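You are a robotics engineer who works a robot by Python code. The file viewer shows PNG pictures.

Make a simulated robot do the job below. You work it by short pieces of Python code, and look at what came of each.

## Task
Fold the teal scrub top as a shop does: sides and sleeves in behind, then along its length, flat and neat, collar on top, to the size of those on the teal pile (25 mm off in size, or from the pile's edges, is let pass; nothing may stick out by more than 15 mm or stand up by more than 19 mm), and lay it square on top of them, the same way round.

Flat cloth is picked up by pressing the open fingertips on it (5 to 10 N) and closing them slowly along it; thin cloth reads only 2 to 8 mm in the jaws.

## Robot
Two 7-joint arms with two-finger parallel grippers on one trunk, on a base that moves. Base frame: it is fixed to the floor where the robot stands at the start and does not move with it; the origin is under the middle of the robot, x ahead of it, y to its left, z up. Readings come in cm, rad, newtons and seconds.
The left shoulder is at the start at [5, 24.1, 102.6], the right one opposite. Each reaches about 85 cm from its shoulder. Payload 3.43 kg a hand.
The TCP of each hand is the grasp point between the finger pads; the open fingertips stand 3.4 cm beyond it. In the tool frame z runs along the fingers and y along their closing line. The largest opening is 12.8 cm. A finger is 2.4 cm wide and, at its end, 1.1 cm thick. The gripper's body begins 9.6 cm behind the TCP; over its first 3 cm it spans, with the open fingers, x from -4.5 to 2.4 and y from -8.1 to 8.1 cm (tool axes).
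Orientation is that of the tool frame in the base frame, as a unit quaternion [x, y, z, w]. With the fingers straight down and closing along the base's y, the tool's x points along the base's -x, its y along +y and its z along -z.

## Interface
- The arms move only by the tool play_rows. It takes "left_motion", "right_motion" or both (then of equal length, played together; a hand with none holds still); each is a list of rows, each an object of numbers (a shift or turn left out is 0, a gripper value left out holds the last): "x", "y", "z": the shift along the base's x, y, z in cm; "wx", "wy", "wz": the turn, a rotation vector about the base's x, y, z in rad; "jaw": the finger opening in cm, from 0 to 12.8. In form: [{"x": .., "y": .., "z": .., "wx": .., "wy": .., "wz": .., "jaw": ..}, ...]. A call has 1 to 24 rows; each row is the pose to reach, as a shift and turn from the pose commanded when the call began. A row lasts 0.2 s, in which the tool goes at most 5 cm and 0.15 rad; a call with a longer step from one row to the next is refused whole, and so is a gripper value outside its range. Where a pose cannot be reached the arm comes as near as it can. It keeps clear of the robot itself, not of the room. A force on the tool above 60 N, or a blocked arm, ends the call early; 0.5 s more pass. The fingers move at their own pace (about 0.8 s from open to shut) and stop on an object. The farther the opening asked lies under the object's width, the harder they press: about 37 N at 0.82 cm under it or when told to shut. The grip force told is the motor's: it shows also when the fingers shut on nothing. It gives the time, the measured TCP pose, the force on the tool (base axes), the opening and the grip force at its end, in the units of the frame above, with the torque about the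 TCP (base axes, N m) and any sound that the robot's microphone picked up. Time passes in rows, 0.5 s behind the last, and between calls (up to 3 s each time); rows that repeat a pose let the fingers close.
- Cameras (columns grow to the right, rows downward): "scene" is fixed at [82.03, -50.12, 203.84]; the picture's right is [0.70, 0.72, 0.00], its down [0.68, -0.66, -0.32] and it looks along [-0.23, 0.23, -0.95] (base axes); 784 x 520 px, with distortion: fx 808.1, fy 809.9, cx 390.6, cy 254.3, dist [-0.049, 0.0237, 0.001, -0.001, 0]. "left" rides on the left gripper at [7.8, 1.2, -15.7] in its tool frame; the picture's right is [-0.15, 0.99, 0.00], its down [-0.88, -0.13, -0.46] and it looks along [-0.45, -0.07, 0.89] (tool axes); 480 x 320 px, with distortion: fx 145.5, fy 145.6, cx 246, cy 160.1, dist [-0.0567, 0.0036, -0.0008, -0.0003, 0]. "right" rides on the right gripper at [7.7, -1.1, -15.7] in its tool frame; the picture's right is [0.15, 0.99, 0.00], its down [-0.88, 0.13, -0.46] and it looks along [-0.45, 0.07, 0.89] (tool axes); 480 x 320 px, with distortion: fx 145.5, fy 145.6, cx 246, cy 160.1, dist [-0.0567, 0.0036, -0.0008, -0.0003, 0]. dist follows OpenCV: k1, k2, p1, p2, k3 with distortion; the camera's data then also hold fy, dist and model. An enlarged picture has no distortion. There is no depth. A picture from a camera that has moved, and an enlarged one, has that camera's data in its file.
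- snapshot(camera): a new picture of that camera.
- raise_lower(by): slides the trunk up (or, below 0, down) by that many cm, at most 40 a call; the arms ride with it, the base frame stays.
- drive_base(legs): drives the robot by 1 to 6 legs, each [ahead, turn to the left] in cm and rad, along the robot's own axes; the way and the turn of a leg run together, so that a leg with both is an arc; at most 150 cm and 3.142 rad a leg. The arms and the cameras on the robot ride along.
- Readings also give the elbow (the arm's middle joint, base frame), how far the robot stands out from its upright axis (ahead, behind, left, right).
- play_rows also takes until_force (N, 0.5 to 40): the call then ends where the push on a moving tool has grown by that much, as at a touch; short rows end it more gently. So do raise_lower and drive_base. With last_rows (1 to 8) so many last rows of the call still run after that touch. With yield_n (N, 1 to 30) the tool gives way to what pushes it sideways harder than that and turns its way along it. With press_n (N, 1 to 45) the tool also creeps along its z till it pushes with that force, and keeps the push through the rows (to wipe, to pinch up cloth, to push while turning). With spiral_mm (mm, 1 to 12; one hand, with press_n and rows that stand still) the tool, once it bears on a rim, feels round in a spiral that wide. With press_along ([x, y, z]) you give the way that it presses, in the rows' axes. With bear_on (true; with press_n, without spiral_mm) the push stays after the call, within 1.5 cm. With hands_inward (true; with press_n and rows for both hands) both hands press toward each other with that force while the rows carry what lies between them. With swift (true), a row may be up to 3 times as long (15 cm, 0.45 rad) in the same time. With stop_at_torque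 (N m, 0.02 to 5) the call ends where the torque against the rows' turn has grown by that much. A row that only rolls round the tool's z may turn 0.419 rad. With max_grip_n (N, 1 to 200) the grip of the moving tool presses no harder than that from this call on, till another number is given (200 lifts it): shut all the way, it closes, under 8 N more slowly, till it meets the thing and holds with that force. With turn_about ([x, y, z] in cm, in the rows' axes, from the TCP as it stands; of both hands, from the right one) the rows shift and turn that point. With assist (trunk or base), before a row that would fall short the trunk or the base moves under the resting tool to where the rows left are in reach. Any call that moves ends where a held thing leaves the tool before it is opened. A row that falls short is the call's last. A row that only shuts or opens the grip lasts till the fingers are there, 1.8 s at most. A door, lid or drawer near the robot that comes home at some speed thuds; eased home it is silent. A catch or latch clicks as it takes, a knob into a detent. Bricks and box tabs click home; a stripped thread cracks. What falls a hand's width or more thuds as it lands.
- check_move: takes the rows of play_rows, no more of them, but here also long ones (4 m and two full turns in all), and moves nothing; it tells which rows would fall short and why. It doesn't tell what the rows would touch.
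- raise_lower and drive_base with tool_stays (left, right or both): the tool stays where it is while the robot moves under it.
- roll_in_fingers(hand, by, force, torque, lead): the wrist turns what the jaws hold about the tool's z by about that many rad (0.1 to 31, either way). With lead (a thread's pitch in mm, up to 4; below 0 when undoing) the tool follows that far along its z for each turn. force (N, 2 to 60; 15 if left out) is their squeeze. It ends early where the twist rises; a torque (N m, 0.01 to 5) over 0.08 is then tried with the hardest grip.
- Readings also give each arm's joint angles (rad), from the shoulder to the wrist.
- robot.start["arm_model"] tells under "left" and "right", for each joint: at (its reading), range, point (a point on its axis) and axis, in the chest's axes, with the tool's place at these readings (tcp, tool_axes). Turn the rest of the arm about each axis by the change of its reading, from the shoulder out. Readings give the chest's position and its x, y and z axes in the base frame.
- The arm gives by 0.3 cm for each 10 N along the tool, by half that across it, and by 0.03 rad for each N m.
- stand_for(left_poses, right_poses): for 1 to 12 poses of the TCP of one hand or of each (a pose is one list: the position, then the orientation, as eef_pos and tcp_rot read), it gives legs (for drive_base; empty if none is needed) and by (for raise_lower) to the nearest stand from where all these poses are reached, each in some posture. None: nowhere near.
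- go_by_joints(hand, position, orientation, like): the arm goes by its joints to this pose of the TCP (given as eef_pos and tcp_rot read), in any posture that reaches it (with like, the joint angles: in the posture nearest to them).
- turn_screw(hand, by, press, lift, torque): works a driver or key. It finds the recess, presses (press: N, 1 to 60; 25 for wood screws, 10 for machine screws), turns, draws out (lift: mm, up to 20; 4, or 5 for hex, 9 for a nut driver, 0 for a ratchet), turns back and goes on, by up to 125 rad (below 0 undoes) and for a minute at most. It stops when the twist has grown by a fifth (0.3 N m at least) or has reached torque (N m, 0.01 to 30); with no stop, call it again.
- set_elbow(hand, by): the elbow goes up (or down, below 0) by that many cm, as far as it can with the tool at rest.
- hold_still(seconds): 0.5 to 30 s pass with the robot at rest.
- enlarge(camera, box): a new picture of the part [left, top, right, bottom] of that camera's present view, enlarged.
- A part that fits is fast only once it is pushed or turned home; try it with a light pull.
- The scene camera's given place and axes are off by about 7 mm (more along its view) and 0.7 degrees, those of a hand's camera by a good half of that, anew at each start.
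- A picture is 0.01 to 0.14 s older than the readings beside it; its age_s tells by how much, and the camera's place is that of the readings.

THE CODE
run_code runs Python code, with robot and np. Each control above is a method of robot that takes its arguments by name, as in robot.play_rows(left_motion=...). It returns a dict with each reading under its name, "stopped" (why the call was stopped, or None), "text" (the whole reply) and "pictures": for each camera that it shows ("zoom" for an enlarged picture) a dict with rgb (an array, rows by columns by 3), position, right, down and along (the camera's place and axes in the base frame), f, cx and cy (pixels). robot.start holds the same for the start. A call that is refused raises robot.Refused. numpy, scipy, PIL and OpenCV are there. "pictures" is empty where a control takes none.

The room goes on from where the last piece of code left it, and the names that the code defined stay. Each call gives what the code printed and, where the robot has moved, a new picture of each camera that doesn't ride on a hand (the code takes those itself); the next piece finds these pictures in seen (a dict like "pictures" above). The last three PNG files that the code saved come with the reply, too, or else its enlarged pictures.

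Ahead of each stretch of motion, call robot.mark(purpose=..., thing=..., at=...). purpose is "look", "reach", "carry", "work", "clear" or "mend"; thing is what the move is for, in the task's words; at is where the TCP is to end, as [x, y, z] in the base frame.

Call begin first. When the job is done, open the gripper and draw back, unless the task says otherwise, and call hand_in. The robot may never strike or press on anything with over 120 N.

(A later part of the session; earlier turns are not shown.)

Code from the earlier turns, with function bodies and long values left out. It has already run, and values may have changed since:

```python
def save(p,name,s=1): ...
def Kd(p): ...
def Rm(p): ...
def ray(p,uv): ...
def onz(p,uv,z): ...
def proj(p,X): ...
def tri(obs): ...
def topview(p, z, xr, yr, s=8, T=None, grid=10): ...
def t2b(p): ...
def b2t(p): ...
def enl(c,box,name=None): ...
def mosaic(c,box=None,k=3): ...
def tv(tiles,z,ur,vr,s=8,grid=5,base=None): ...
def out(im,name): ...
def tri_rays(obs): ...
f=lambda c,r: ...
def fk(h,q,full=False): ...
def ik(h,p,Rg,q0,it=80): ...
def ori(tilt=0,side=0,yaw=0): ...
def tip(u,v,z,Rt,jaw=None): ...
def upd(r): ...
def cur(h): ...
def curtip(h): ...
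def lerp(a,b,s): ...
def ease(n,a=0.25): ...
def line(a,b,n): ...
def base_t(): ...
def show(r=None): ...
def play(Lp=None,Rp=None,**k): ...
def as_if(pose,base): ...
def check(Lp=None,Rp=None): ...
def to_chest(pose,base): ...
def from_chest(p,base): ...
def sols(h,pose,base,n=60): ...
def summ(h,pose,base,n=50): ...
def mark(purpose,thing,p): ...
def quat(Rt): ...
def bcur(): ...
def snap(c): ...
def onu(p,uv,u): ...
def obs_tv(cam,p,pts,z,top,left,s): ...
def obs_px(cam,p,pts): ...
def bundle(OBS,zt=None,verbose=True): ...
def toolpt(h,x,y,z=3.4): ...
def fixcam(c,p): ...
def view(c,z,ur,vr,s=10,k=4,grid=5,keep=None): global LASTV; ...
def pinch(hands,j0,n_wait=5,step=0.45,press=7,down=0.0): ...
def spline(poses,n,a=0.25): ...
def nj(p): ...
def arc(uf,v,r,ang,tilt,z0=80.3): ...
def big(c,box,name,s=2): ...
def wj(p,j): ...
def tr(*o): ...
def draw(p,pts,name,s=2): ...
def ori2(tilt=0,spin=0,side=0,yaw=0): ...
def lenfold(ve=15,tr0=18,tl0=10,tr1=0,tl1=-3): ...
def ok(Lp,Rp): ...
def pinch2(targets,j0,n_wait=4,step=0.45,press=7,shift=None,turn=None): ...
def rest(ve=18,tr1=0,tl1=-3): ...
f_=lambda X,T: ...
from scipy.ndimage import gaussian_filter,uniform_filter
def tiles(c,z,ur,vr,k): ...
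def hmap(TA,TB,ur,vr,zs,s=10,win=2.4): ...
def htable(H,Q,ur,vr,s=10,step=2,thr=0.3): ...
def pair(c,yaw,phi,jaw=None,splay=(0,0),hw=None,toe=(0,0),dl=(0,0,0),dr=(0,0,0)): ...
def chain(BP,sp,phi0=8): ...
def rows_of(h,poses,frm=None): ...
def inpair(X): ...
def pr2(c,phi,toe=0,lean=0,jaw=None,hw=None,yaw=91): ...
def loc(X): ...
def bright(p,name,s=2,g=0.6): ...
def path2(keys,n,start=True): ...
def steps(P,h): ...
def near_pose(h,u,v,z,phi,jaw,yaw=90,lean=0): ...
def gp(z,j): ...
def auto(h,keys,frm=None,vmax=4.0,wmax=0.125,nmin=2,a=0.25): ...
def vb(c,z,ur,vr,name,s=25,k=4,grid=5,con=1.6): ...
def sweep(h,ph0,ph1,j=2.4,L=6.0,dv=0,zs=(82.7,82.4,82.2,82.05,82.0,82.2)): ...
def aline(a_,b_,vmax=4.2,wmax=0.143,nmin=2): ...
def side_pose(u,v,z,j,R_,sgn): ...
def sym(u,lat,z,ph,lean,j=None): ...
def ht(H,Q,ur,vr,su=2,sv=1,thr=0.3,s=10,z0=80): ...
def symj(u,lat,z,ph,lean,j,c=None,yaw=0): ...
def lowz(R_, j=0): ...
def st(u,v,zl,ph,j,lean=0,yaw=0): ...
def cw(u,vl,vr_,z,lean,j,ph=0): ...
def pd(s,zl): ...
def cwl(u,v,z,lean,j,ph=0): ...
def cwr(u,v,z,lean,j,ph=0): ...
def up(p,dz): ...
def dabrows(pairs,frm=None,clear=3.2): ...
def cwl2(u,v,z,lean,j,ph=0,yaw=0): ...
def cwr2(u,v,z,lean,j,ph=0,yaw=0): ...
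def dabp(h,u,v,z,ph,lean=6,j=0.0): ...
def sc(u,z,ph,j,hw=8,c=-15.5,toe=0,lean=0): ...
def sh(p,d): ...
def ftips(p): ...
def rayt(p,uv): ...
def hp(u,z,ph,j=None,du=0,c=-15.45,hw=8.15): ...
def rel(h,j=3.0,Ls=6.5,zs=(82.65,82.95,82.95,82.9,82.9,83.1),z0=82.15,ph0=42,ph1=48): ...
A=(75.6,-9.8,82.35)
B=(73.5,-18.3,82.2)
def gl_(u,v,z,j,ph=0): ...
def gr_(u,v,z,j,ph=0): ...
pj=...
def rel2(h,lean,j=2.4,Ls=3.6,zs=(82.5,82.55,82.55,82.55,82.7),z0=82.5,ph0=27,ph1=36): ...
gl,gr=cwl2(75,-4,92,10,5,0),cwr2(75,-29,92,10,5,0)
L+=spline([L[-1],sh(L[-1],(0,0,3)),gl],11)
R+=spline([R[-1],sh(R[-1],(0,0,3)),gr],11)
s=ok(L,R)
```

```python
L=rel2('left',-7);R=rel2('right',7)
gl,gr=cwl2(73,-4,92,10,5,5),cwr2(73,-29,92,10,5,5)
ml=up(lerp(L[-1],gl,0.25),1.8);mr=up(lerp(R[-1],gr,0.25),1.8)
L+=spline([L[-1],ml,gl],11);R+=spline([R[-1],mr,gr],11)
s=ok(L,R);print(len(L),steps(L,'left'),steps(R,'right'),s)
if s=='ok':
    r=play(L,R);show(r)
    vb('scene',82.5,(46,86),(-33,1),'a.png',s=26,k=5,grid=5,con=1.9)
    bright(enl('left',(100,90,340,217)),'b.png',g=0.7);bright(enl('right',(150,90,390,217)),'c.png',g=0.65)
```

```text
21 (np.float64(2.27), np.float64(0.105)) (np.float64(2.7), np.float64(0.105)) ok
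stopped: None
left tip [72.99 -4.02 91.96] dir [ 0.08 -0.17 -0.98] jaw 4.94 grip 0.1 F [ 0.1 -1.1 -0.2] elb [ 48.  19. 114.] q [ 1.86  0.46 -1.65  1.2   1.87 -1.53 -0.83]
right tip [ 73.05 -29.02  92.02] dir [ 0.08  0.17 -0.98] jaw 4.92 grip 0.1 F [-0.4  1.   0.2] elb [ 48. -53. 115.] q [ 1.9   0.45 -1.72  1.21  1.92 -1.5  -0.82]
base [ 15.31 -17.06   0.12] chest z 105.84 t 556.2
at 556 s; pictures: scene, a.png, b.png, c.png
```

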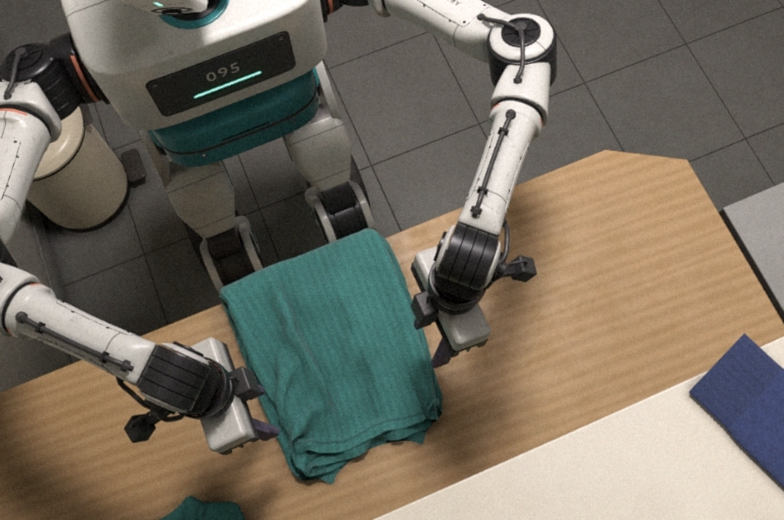

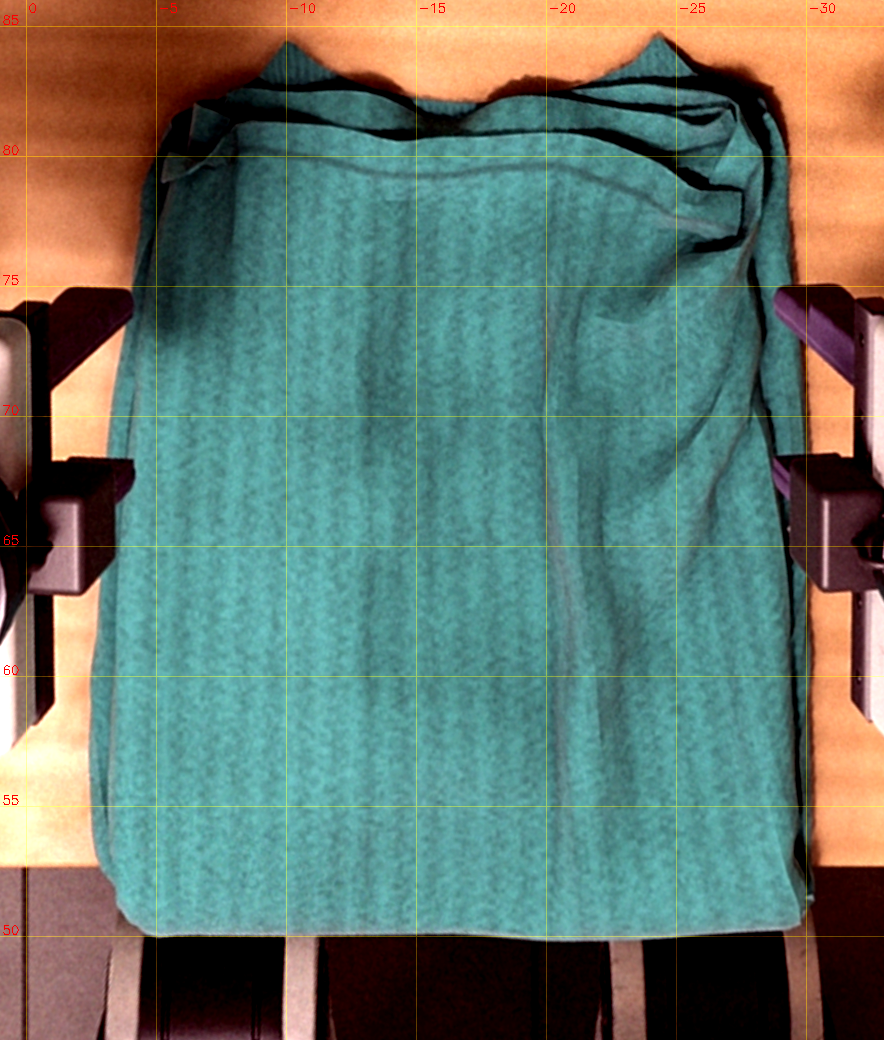

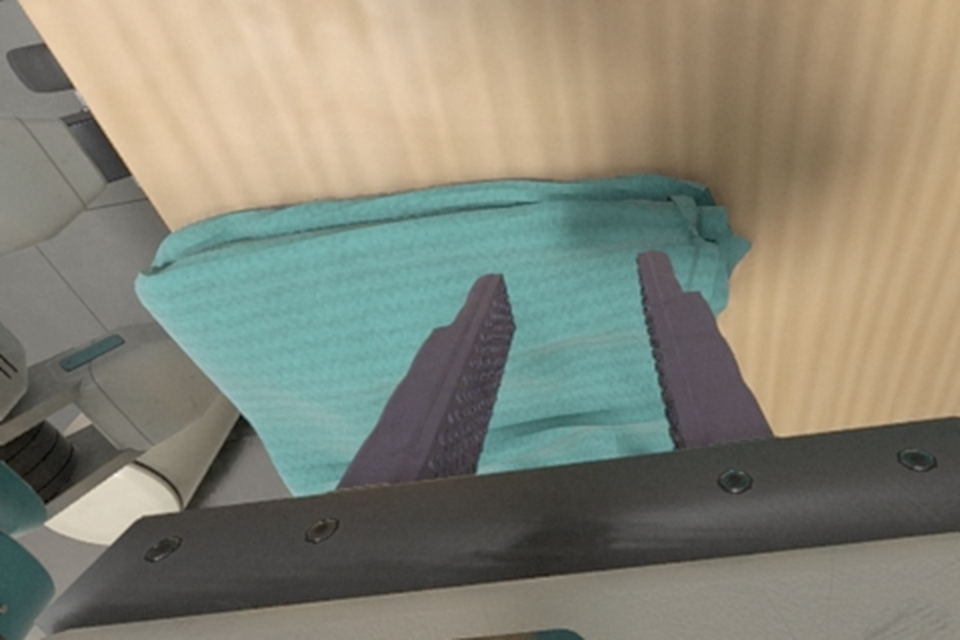

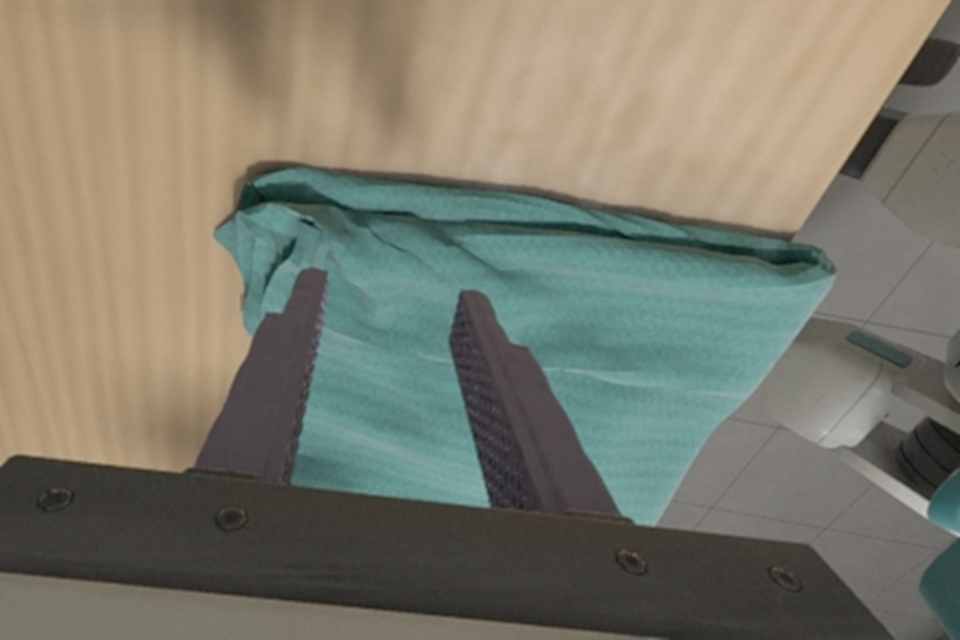

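```python
from scipy.ndimage import gaussian_filter1d
def feat(T,z,ur,vr,s):
    im=tv(T,z,ur,vr,s,0).astype(float);g=np.log(im.sum(2)+20)
    ok_=(im[...,1]>im[...,0]*1.12)&(im.sum(2)>40)
    g=gaussian_filter(g,1.0);g=g-gaussian_filter1d(g,4,axis=0)
    from scipy.ndimage import binary_erosion
    m=binary_erosion(ok_,iterations=3);sd=np.sqrt(gaussian_filter(g*g,5))+1e-4
    return g/sd*m,m
def hmap2(Ts,ur,vr,zs,s=10,win=2.2):
    sc=[];w=win*s/2.5
    for z in zs:
        F=[feat(T,z,ur,vr,s) for T in Ts];num=0;den=0
        for i in range(len(F)):
            for j in range(i+1,len(F)):
                m=F[i][1]&F[j][1];a,b=F[i][0]*m,F[j][0]*m
                num=num+gaussian_filter(a*b,w);den=den+np.sqrt(gaussian_filter(a*a,w)*gaussian_filter(b*b,w))
        sc.append(num/(den+0.15))
    sc=np.array(sc);return np.array(zs)[sc.argmax(0)],sc.max(0)
ur=(48,85);vr=(-31,-1)
Ts=[tiles('scene',83,ur,vr,5),tiles('left',83,ur,vr,4),tiles('right',83,ur,vr,4)]
H,Q=hmap2(Ts,ur,vr,np.arange(80.3,86,0.1));ht(H,Q,ur,vr,su=1.5,thr=0.25)
```

```text
-1.5  -2.5  -3.5  -4.5  -5.5  -6.5  -7.5  -8.5  -9.5 -10.5 -11.5 -12.5 -13.5 -14.5 -15.5 -16.5 -17.5 -18.5 -19.5 -20.5 -21.5 -22.5 -23.5 -24.5 -25.5 -26.5 -27.5 -28.5 -29.5 -30.5
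   84     .     .     .     .     .     .     .     .     .     .     .     .     .     .     .     .     .     .     .     .     .     .     .   1.3     .     .     .     .     .     .
   82     .     .     .     .     .     .     .     .     .     .     .     .     .     .     .     .     .     .     .     .   0.9   1.0   1.1   1.4   1.6   1.9     .     .     .     .
   81     .     .     .     .   2.9   2.9   2.5   2.3   2.1   2.1   2.1     .     .     .     .     .     .     .     .   1.8   1.9   1.4   1.4   1.6   1.8   2.2   2.3   3.3     .     .
   80     .     .     .   2.6   2.8   3.2   2.9   2.0   2.0   1.9   1.9     .     .     .     .     .     .     .     .     .   1.9   1.8   1.8   2.2   2.2   2.3   2.3   3.1     .     .
   78     .     .     .     .   3.2   3.2   3.1     .   1.7     .     .     .     .     .     .     .     .     .     .     .     .     .   2.4   2.5   3.4   3.6     .   1.0   0.9     .
   76     .     .     .   3.0   3.0   3.0     .   1.7   1.6   1.6   1.8   1.9   1.9     .     .     .     .     .     .     .     .     .     .   2.9   3.3   3.6     .     .     .     .
   75     .     .     .   2.9   2.9   2.8   2.8   1.7   1.7   1.7   2.0   2.0   2.0     .   1.0   1.0   1.5   1.7     .     .   2.4   2.8   2.9   3.3   3.6   3.7   1.5   1.5     .     .
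   74     .     .   2.0   2.7   2.8   2.7   2.1   1.8   1.8   1.8     .   2.4     .     .   1.1   1.2   1.5   1.5     .     .   2.6   2.7   3.0   3.2   3.5   3.6     .     .     .     .
   72     .     .   1.4   2.6   2.7   2.6   2.1   1.9   1.9   1.9   2.6   2.6     .   1.3   1.3   1.4   1.5   1.5     .     .   2.2   2.1   2.2   2.5   3.4   3.6     .   1.4   1.4     .
   70     .     .     .   2.9   2.7   2.6   2.2   2.1   2.0     .   2.8   2.8     .     .     .   1.8   1.5   1.4     .     .     .   2.1   2.4     .     .     .     .   1.5   1.5   1.5
   69     .     .     .   2.9   2.7   2.6   2.3   2.3     .     .     .   3.0   2.8   2.5     .   1.9     .     .     .     .     .   4.3   2.5   2.5   2.5   2.6   2.6   2.7   1.6     .
   68     .     .     .     .     .   2.6   2.5   2.5   2.6     .   3.2   3.2   3.1   2.8     .     .     .     .     .     .     .   3.3   3.2   2.5   2.6   2.6   2.6   2.6     .     .
   66     .     .     .   3.0   3.0   2.5   2.5     .     .     .   3.2   3.3   2.0     .     .     .     .     .     .     .     .   3.2   3.2   3.1   3.0     .   2.6   2.6   2.6     .
   64     .     .     .   3.0   3.0   2.5     .     .     .     .     .     .     .     .     .     .     .     .     .     .     .     .   2.7   2.7   1.9   2.0   2.6   2.6   2.5     .
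   63     .     .     .   3.2   3.0   3.0   3.0   3.1     .     .     .     .     .     .     .     .     .     .     .     .     .     .   2.1   1.8   1.8   1.8     .   2.7   2.6     .
   62     .     .     .   3.3   3.2   3.1   3.1   3.2     .     .     .     .     .     .     .     .     .     .     .     .   3.6   3.5   1.8   1.8   1.8   1.8     .   3.0   3.1     .
   60     .     .   3.5   3.3   3.3   1.9   1.9   2.1     .     .     .     .     .     .     .     .     .   1.9   1.9     .   3.5   3.5   2.0   1.9   1.8   1.9     .   3.2   3.2     .
   58     .     .   3.6   3.6   2.4   2.0   3.4   3.4   3.4     .   2.9   2.9     .     .     .     .     .   2.4   2.1     .   3.2     .   2.0   1.9   1.9   2.0     .   3.2   3.2     .
   57     .   3.6   3.8   3.8   2.5   3.6   3.6   3.6   3.6   3.7   2.9   2.9     .     .     .     .   2.8   2.4   2.2     .   3.1     .   2.0   2.0   2.0   2.1   2.5   3.4   3.4     .
   56     .     .   3.9   3.9   3.8   3.8   3.7   3.7   3.7   3.7     .     .     .     .     .     .     .   2.2   2.1   2.0   2.9   2.3   2.0   2.0   2.1   2.4   2.5   3.5   3.4   1.2
   54     .     .   4.0   4.0   3.9   3.8   3.8   3.7   3.7     .     .     .     .     .     .     .   1.9   1.9   1.8     .     .   2.5   2.3   2.2   2.5   2.7   2.7   3.4   3.4   1.4
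   52     .     .     .   4.0   3.9   3.8   3.7   3.7     .     .     .     .     .     .   1.9   1.9   1.8   1.8   1.7     .   2.7   2.6   2.5   2.5   2.7   2.8   3.0   3.3   3.3   4.2
   51     .     .     .     .   3.0   3.0   2.9   2.8   2.8   2.7   2.7   2.7   2.2   1.8   1.7   1.6   1.6   1.7   1.7     .   2.7   2.6   2.5   2.5   2.7   2.8   3.0     .     .     .
   50     .     .     .     .   3.0   2.7   2.2   2.2   2.2   1.9   1.9   1.6   1.5   1.2   1.2   1.2   1.0   1.3   1.6   1.6   1.9   1.9   1.9   1.9   2.3   2.3     .     .     .     .
at 556 s; pictures: 1948_zoom.png, 1949_zoom.png, 1950_zoom.png
```

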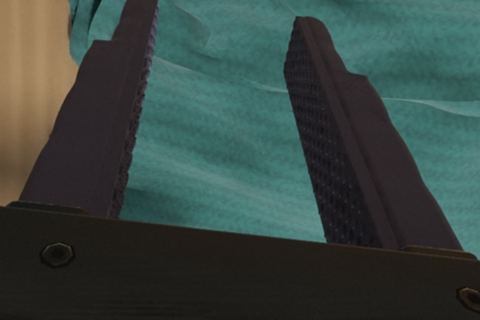

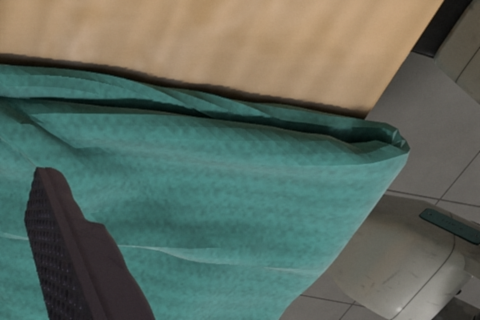

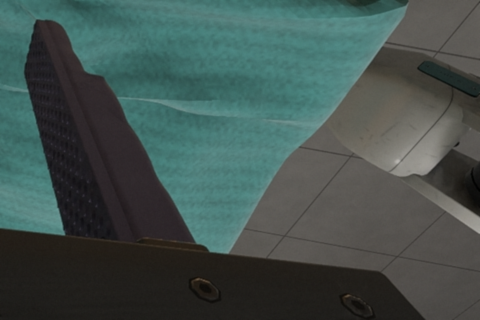

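```python
def gp(u,vc,z,ph,j,ll,lr,hw=9.25,yaw=90):
    """both hands on the fold; ll, lr: wrists leaning to the left"""
    d=np.array([np.cos(np.radians(yaw)),np.sin(np.radians(yaw)),0]);c=np.array([u,vc,z],float)
    return tip(*(c+hw*d),ori2(-ll,-180,-ph,yaw),j),tip(*(c-hw*d),ori2(-lr,0,-ph,yaw),j)
def wrist(p): return p[0]-23.6*p[1][:,2]
def shoulder(b,h):
    a=np.radians(b[2]);s=24.12*(1 if h=='left' else -1)
    return np.array([b[0]+5*np.cos(a)-s*np.sin(a),b[1]+5*np.sin(a)+s*np.cos(a),b[3]])
def elb(b,h,p,al=15):
    S=shoulder(b,h);W=wrist(p);d=np.linalg.norm(W-S);n=(W-S)/d
    if d>61.1: return d,None
    x=(31.06**2-30.06**2+d*d)/(2*d);r_=np.sqrt(31.06**2-x*x)
    o=np.cross(n,[0,0,1.]);o/=np.linalg.norm(o);upv=np.cross(o,n)
    if h=='left': o=-o
    return d,S+n*x+r_*(o*np.cos(np.radians(al))+upv*np.sin(np.radians(al)))
path=[(71,118,15),(78,113,18),(86,105,25),(95,96.5,33),(104,90.5,43),(110.5,86.5,50),(114.2,88,54)]
for b,ll,lr in [((35,-22,-14,106),25,20),((35,-25,-12,106),22,10),((35,-25,-12,100),22,15),((35,-22,-12,102),28,15),((35,-30,-8,102),15,10)]:
    print(b,ll,lr)
    o1=[];o2=[];o3=[]
    for u,z,ph in path:
        l,r_=gp(u,-51.4,z,ph,1,ll,lr);dl,_=elb(b,'left',l);dr,e=elb(b,'right',r_,15);_,e2=elb(b,'right',r_,55)
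        o1.append('%.0f/%.1f'%(dl,dr));o2.append('-' if e is None else '%.0f(%.0f)'%(e[1],e2[1]));o3.append('%.0f,%.0f'%(wrist(r_)[0],wrist(r_)[2]))
    print('  ',o1);print('  ',o2)
print(o3)
```

```text
(35, -22, -14, 106) 25 20
   ['51/47.8', '50/47.9', '48/47.0', '49/48.9', '52/53.0', '56/57.3', '58/59.9']
   ['-67(-58)', '-67(-59)', '-68(-59)', '-67(-59)', '-64(-58)', '-59(-55)', '-55(-53)']
(35, -25, -12, 106) 22 10
   ['51/48.1', '50/48.0', '48/46.5', '48/47.8', '51/51.5', '55/55.7', '57/58.2']
   ['-70(-61)', '-70(-62)', '-71(-63)', '-71(-63)', '-69(-62)', '-65(-60)', '-62(-58)']
(35, -25, -12, 100) 22 15
   ['55/52.4', '54/51.7', '51/49.4', '50/49.6', '52/52.4', '55/55.9', '57/58.5']
   ['-66(-59)', '-67(-60)', '-69(-61)', '-69(-61)', '-67(-61)', '-64(-59)', '-60(-57)']
(35, -22, -12, 102) 28 15
   ['53/51.1', '52/50.6', '50/48.7', '50/49.3', '53/52.4', '56/56.1', '58/58.7']
   ['-65(-57)', '-66(-58)', '-67(-59)', '-67(-60)', '-65(-59)', '-62(-57)', '-58(-55)']
(35, -30, -8, 102) 15 10
   ['54/50.0', '53/49.2', '50/46.8', '50/47.0', '52/49.9', '55/53.6', '57/56.1']
   ['-72(-65)', '-73(-65)', '-74(-66)', '-74(-66)', '-72(-65)', '-69(-64)', '-67(-62)']
['64,144', '70,138', '75,129', '81,119', '86,110', '90,104', '93,104']
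at 556 s; pictures: none, as the robot has not moved
```

```python
mark('work','teal scrub top',(58,-5.8,84.5))
L,R=dabrows([(cwl2(74,-6.2,81.15,4,6,0),cwr2(74.7,-25.8,81.3,4,3.2,0)),(cwl2(62.5,-11.5,81.5,7,4.5,0),cwr2(63.5,-21.8,81.15,7,7,0))],clear=3.8)
gl,gr=cwl2(58,-5.9,81.25,3,4.5,0),cwr2(58,-27.2,81.25,3,4.5,0)
L+=line(L[-1],up(gl,3.8),3)+[up(gl,1.3),gl];R+=line(R[-1],up(gr,3.8),3)+[up(gr,1.3),gr]
s=ok(L,R);print(len(L),steps(L,'left'),steps(R,'right'),s)
if s=='ok':
    r=play(L,R);show(r)
    a,b=nj(cur('left')),nj(cur('right'))
    L=[a]*5+line(a,sh(a,(-1.3,0,0)),4);R=[b]*5+line(b,sh(b,(-1.3,0,0)),4)
    r=play(L,R,press_n=6,press_along=[0,0,-1]);show(r)
    vb('scene',82,(44,86),(-33,1),'a.png',s=24,k=5,grid=5,con=1.9)
    bright(enl('left',(130,90,400,217)),'b.png',g=0.7);bright(enl('right',(90,90,360,217)),'c.png',g=0.65)
```

```text
21 (np.float64(3.76), np.float64(0.066)) (np.float64(3.99), np.float64(0.066)) ok
stopped: None
left tip [58.01 -5.9  81.33] dir [-0.   -0.05 -1.  ] jaw 4.54 grip 0.1 F [ 0.2 -1.3  2.6] elb [ 46.  23. 112.] q [ 1.81  0.59 -1.78  1.86  1.76 -1.4  -0.34]
right tip [ 57.99 -27.24  81.35] dir [ 0.    0.05 -1.  ] jaw 4.47 grip 0.0 F [-0.2 -0.6  2.5] elb [ 46. -56. 114.] q [ 1.89  0.57 -1.87  1.87  1.81 -1.33 -0.33]
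base [ 15.31 -17.06   0.12] chest z 105.75 t 560.8
stopped: None
left tip [56.79 -5.9  81.04] dir [ 0.   -0.06 -1.  ] jaw 4.53 grip 0.1 F [ 3.  -1.1  3.5] elb [ 46.  23. 112.] q [ 1.8   0.61 -1.78  1.91  1.74 -1.39 -0.3 ]
right tip [ 56.83 -27.18  80.99] dir [ 0.01  0.05 -1.  ] jaw 4.46 grip 0.1 F [ 2.3 -0.6  6.4] elb [ 46. -56. 114.] q [ 1.88  0.58 -1.87  1.92  1.79 -1.32 -0.29]
base [ 15.31 -17.06   0.12] chest z 105.74 t 563.3
at 563 s; pictures: scene, a.png, b.png, c.png
```

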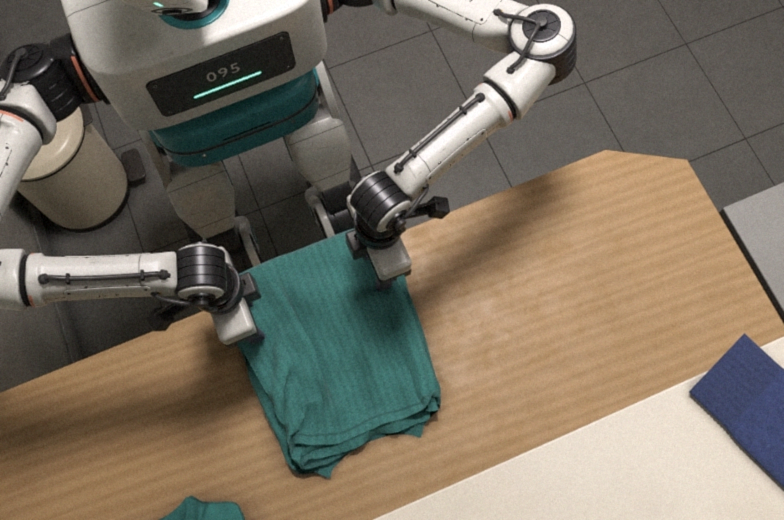

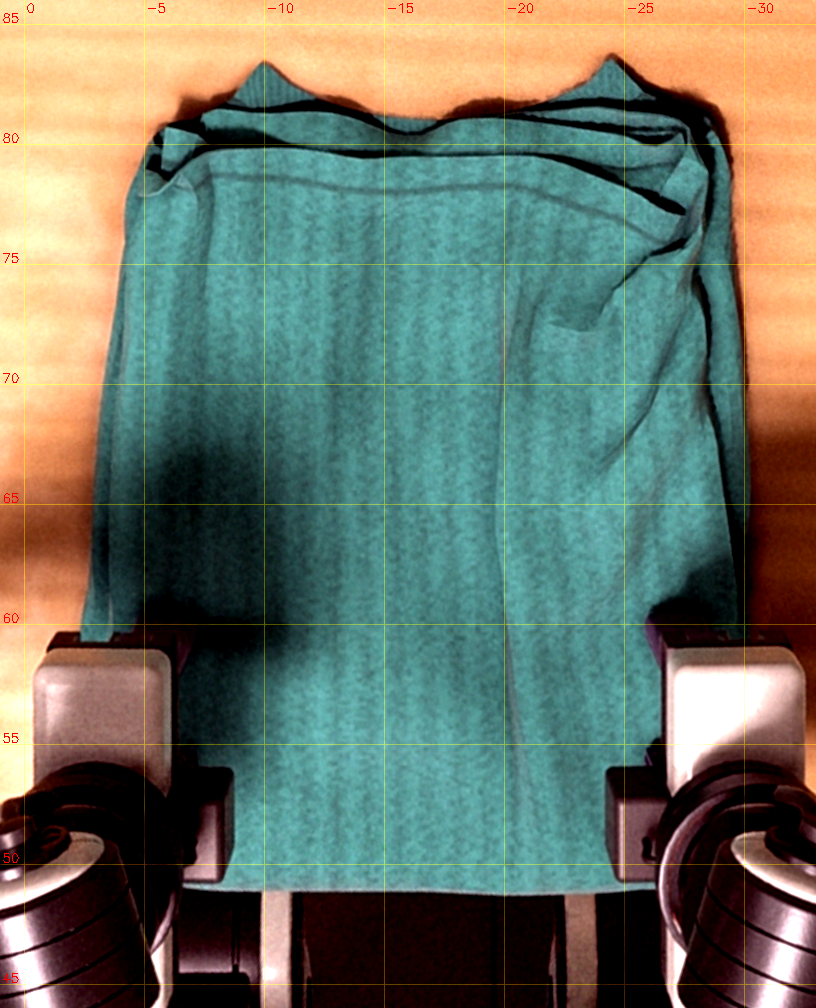

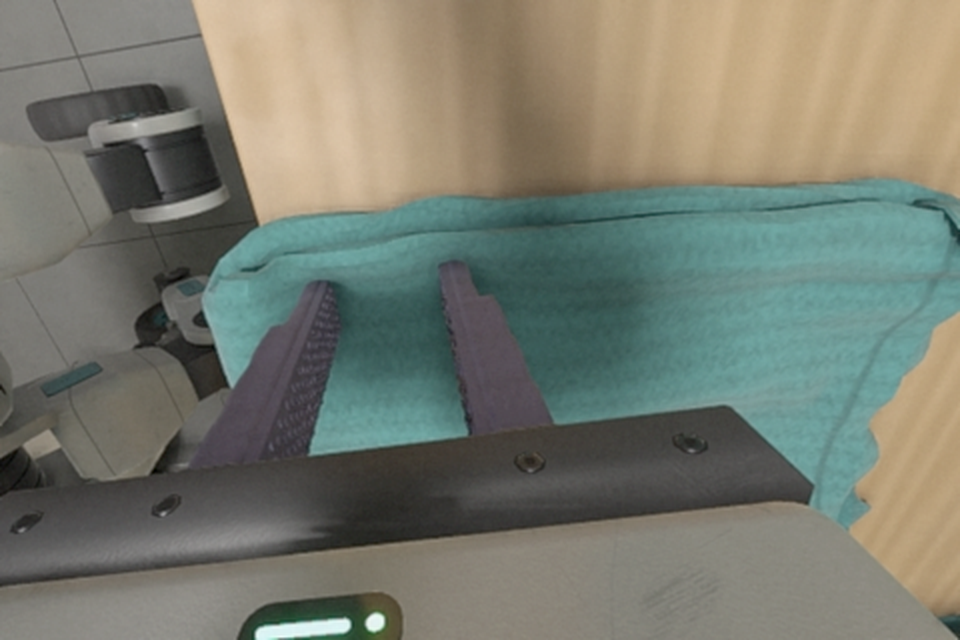

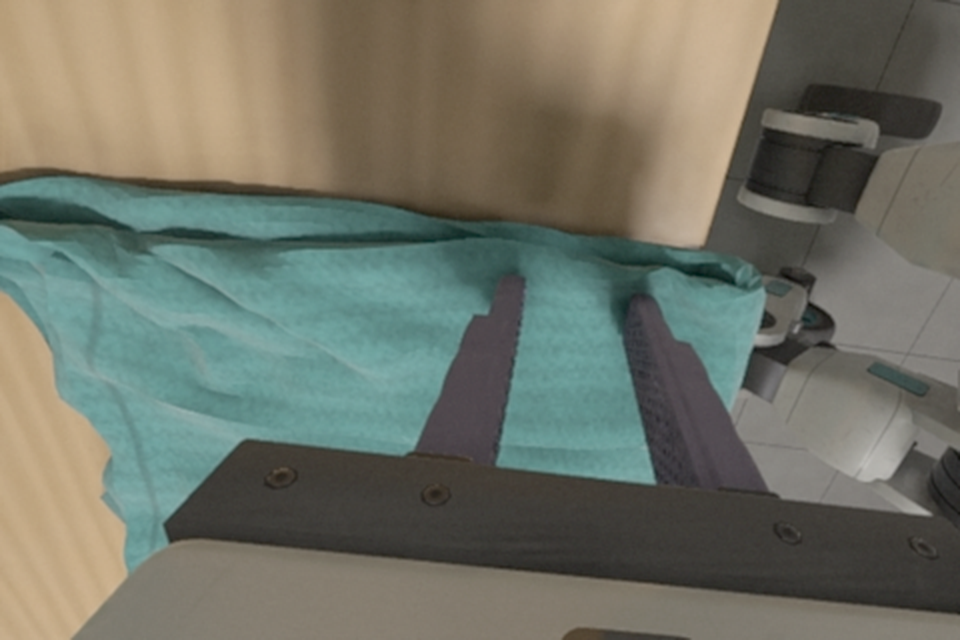

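```python
PB=(-3.6,-13.9,-12);FB=(34.7,-22,-12)
def chk(poses,B):
    L=[as_if(p[0],B) for p in poses];R=[as_if(p[1],B) for p in poses];return ok(L,R)
LL,LR=25,18
print(chk([gp(44,-16.3,81.5,82,7,LL,LR),gp(51,-16.3,80.6,82,7,LL,LR),gp(56,-16.3,95,60,1,LL,LR),gp(56,-16.3,110,40,1,LL,LR),gp(45,-16.3,118,20,1,LL,LR),gp(34,-20,118,10,1,LL,LR)],PB))
print(chk([gp(u,-51.4,z,ph,1,LL,LR) for u,z,ph in path],FB))
```

```text
l:row 1, 2 (row 1: joint 4 at its end; short by 3.2
ok
at 563 s; pictures: scene
```

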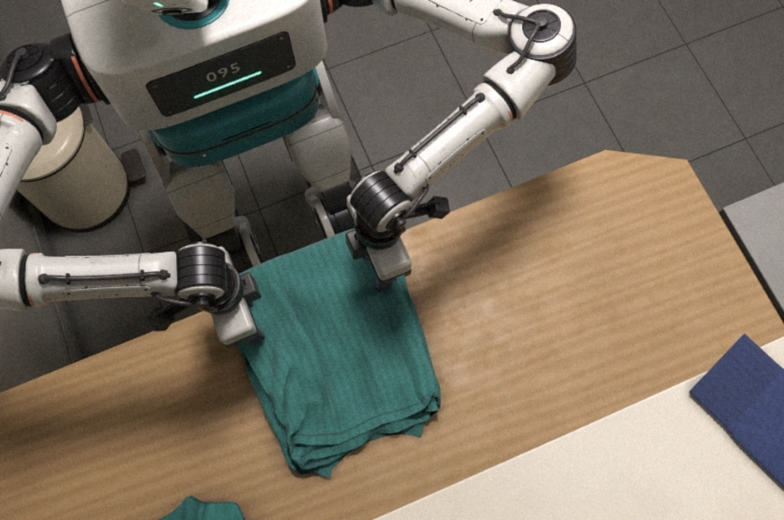

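```python
PB=(-8,-12.95,-12)
print(chk([gp(45,-16.3,81.5,88,7,LL,LR),gp(51,-16.3,80.6,88,7,LL,LR),gp(56,-16.3,95,60,1,LL,LR),gp(56,-16.3,110,40,1,LL,LR),gp(45,-16.3,118,20,1,LL,LR),gp(30,-20,118,10,1,LL,LR)],PB))
mark('reach','fold of the teal scrub top',(42,-5.6,81.4))
a,b=cur('left'),cur('right')
gl,gr=cwl2(61,-5.9,90,8,6,25),cwr2(61,-25,90,-3,6,25)
L=spline([a,up(lerp(a,gl,0.15),2),gl],8);R=spline([b,up(lerp(b,gr,0.15),2),gr],8)
s=ok(L,R);print(steps(L,'left'),steps(R,'right'),s)
if s=='ok':
    r=play(L,R)
    r=upd(robot.drive_base(legs=[[-8,-0.211],[-15.7,0]]));show(r)
```

```text
r:row 5 (row 5: the arm would meet the robot's body; short by 2.5
(np.float64(1.97), np.float64(0.132)) (np.float64(2.12), np.float64(0.132)) ok
stopped: None
left tip [ 38.61 -11.54  89.85] dir [ 0.38 -0.22 -0.9 ] jaw 5.87 grip 0.0 F [ 0.6 -0.3 -1.2] elb [ 28.  24. 115.] q [ 1.96  0.75 -1.7   2.17  1.47 -1.32 -0.15]
right tip [ 34.6  -30.28  89.88] dir [ 0.4  -0.14 -0.91] jaw 5.87 grip 0.1 F [-1.2 -0.7  1.2] elb [ 14. -54. 120.] q [ 2.12  0.46 -1.84  2.05  1.56 -1.38  0.02]
base [ -7.74 -12.68 -11.46] chest z 105.83 t 567.6
at 568 s; pictures: scene
```

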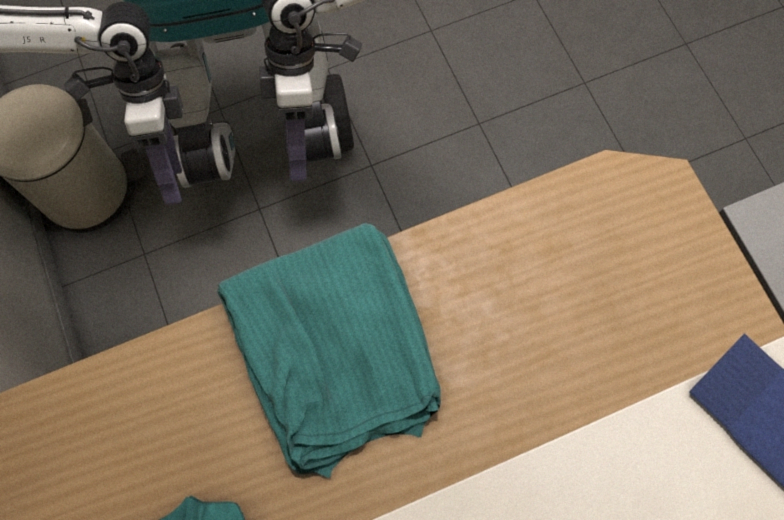

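```python
vb('scene',81.3,(44,86),(-33,1),'a.png',s=24,k=5,grid=2,con=1.7)
gl,gr=gp(45.5,-16.3,81.6,86,7.5,LL,LR)
L=aline(cur('left'),gl);R=line(cur('right'),gr,max(len(L),13));L=line(cur('left'),gl,len(R))
s=ok(L,R);print(len(L),steps(L,'left'),steps(R,'right'),s)
if s=='ok':
    r=play(L,R);show(r)
    bright(enl('left',(150,90,350,223)),'b.png',g=0.75);bright(enl('right',(140,60,340,193)),'c.png',g=0.75)
```

```text
13 (np.float64(1.42), np.float64(0.109)) (np.float64(1.64), np.float64(0.109)) ok
stopped: None
left tip [45.58 -7.1  81.51] dir [ 0.9  -0.42 -0.06] jaw 7.56 grip 0.1 F [ 2.2 -1.3 -1.8] elb [24. 30. 99.] q [ 1.24  0.95 -2.16  2.23 -0.83 -1.31  0.53]
right tip [ 45.61 -25.57  81.47] dir [ 0.95 -0.31 -0.07] jaw 7.58 grip 0.1 F [-2.  -2.1  0.9] elb [ 23. -37. 106.] q [ 1.62 -0.18 -2.41  1.78  0.31 -1.88  0.92]
base [ -7.71 -12.69 -11.46] chest z 105.89 t 570.7
at 571 s; pictures: scene, a.png, b.png, c.png
```

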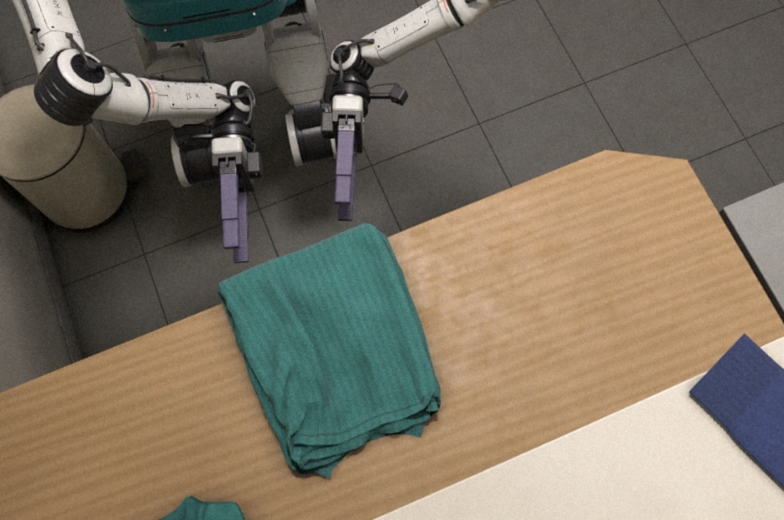

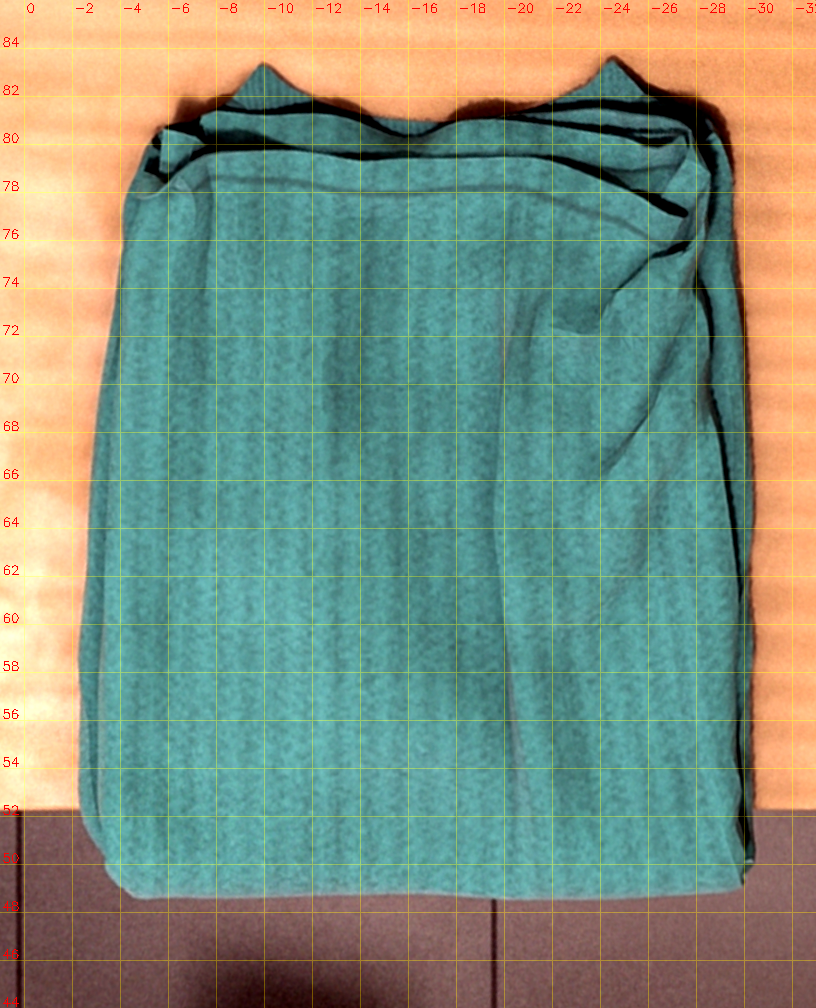

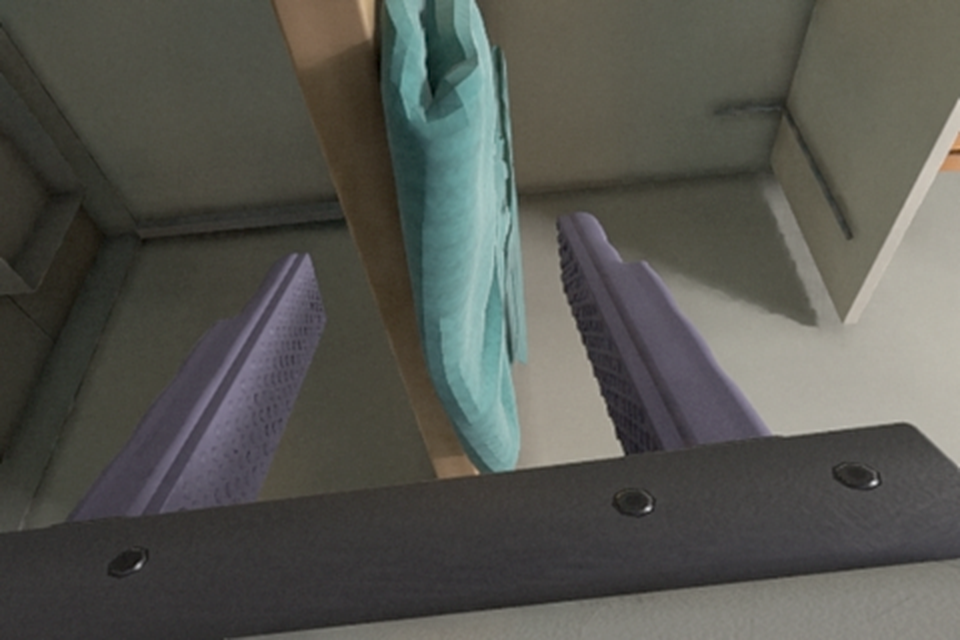

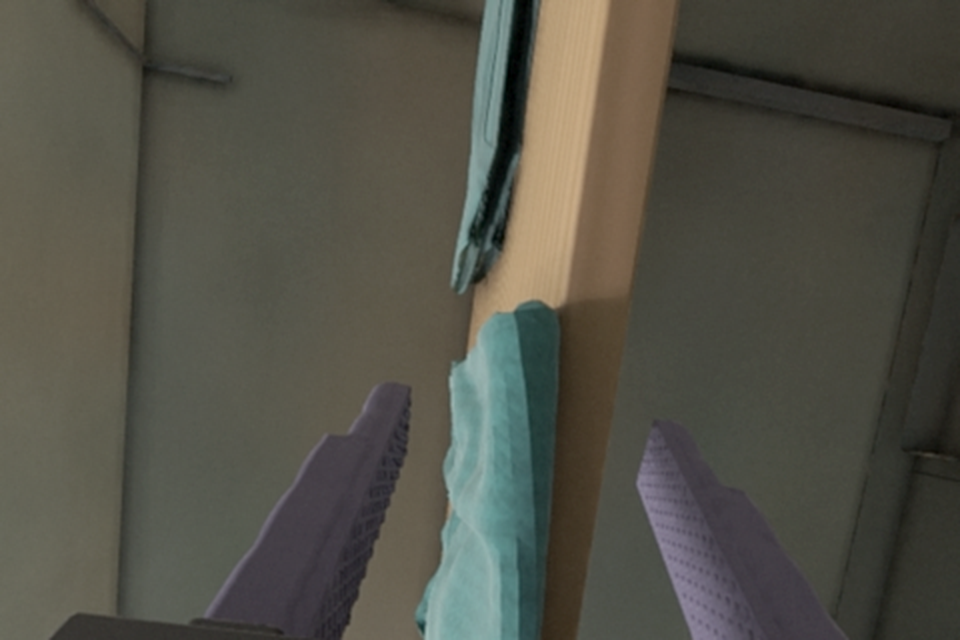

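```python
mark('reach','fold of the teal scrub top',(47.9,-5.7,80.6))
K=[(46.2,81.5,7.5),(47.4,81.4,7.2),(48.8,81.3,6.8),(50.0,81.25,6.4),(50.7,81.2,6.0),(50.95,81.2,5.2),(50.95,81.2,4.4),(50.95,81.2,3.6),(50.95,81.15,2.8),(50.95,81.0,2.2),(50.95,80.8,0),(50.95,80.6,0),(50.95,80.5,0),(50.95,80.5,0),(50.95,80.5,0)]
P=[gp(u,-16.3,z,86,j,LL,LR) for u,z,j in K];L=[p[0] for p in P];R=[sh(p[1],(0.1,0,0)) for p in P]
s=ok(L,R);print(len(L),steps(L,'left'),steps(R,'right'),s)
if s=='ok':
    r=play(L,R);show(r)
    vb('scene',81.3,(44,86),(-33,1),'a.png',s=24,k=5,grid=2,con=1.7)
    bright(enl('left',(190,90,310,190)),'b.png',g=0.7);bright(enl('right',(180,90,300,190)),'c.png',g=0.7)
```

```text
15 (np.float64(1.4), np.float64(0.004)) (np.float64(1.4), np.float64(0.004)) ok
stopped: None
left tip [51.02 -7.06 80.59] dir [ 0.91 -0.42 -0.07] jaw 0.76 grip 26.1 F [ 3.1 -1.5 -0.6] elb [25. 29. 99.] q [ 1.29  0.93 -2.12  2.07 -0.78 -1.17  0.6 ]
right tip [ 51.07 -25.57  80.6 ] dir [ 0.95 -0.31 -0.06] jaw 0.75 grip 24.0 F [-1.7 -2.   1.9] elb [ 22. -40. 101.] q [ 1.47 -0.06 -2.26  1.59  0.08 -1.74  0.68]
base [ -7.71 -12.69 -11.46] chest z 105.77 t 574.3
at 574 s; pictures: scene, a.png, b.png, c.png
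```

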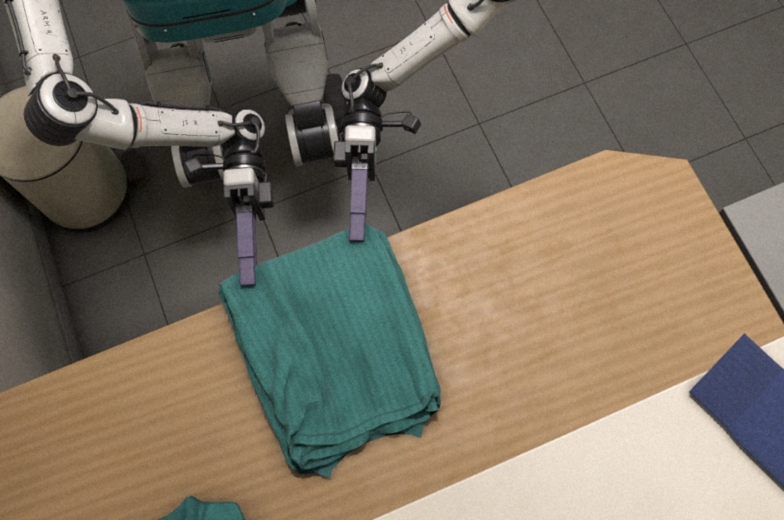

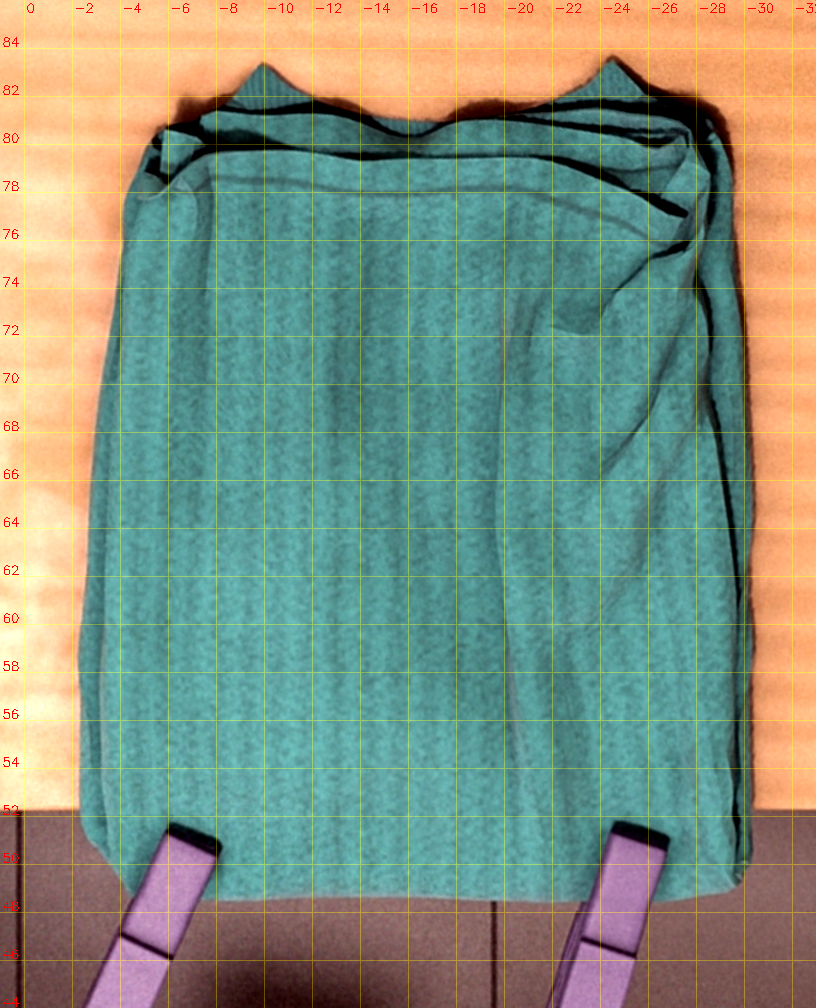

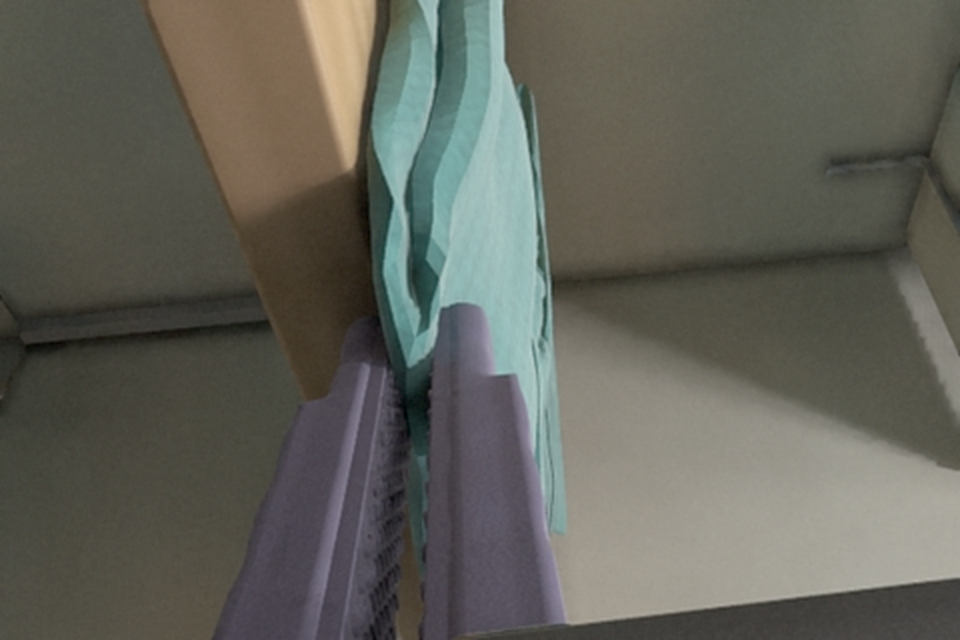

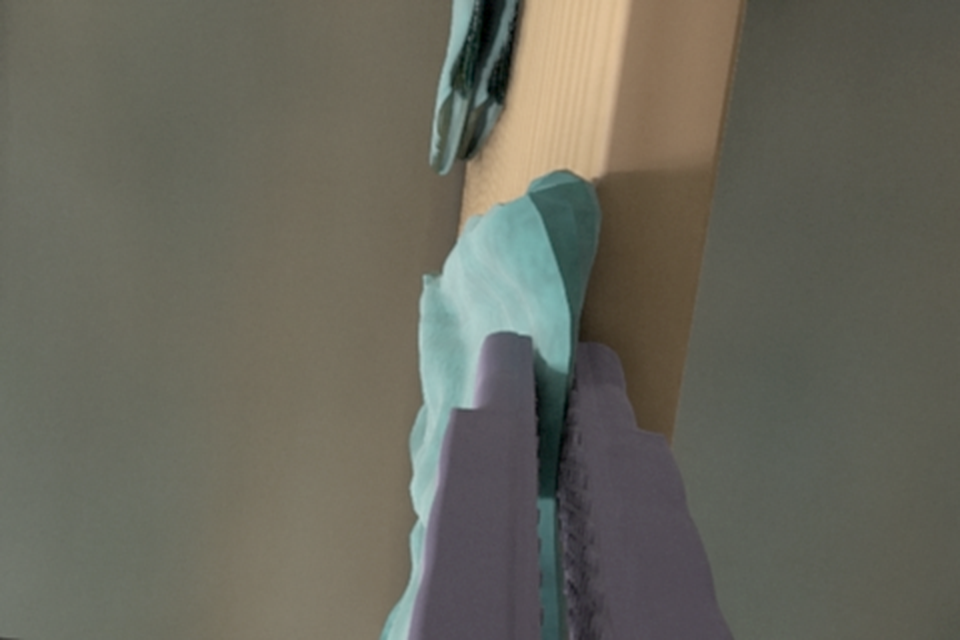

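```python
def G(u,vc,z,ph,j=None,yaw=90): return gp(u,vc,z,ph,j,LL,LR,yaw=yaw)
mark('carry','teal scrub top',(30,-41,121))
K=[G(51.3,-16.3,86,76),G(53,-16.3,96,58),G(55,-16.5,107,40),G(55.5,-17.5,117.5,26)]
L,R=path2(K,22)
s=ok(L,R);print(len(L),steps(L,'left'),steps(R,'right'),s)
if s=='ok':
    r=play(L,R);show(r)
    bright(snap('left'),'b.png',g=0.7);bright(snap('right'),'c.png',g=0.7)
    bright(enl('scene',(150,60,480,400)),'a.png',s=1.3,g=0.7)
```

```text
22 (np.float64(2.95), np.float64(0.083)) (np.float64(2.96), np.float64(0.082)) r:row 18, 19, 20, 21, 22 (row 18: the arm would meet the robot's body; short
at 574 s; pictures: scene
```

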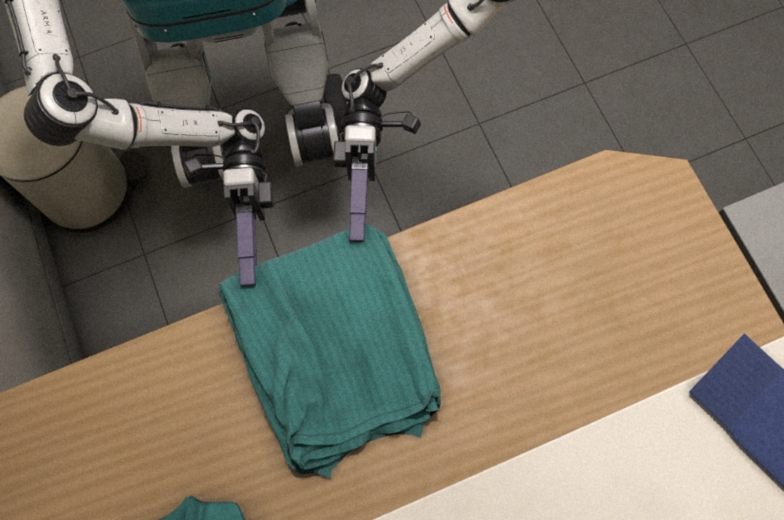

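```python
import re
def why(L,R):
    r=robot.check_move(left_motion=rows_of('left',L),right_motion=rows_of('right',R));return r['text']
print(why(L,R)[:900])
for K in ([G(51.3,-16.3,86,78),G(52,-16.3,96,66),G(52,-16.5,107,54),G(51,-18,117.5,45)],
          [G(51.3,-16.3,86,78),G(51,-16.3,96,62),G(49,-17,107,45),G(46,-21,117.5,32)],
          [G(51.3,-16.3,86,80),G(53,-16.3,96,72),G(55,-16.5,107,66),G(55,-18,117.5,60)]):
    L,R=path2(K,22);print(ok(L,R))
```

```text
right hand would fall short: row 18, 19, 20, 21, 22 (row 18: the arm would meet the robot's body; short by 2.0 cm and 0.052 rad; the last pose is in reach with the trunk moved by 15.0 cm; with assist the robot looks for a place from which the rows are in reach)
ok
ok
ok
at 574 s; pictures: scene
```

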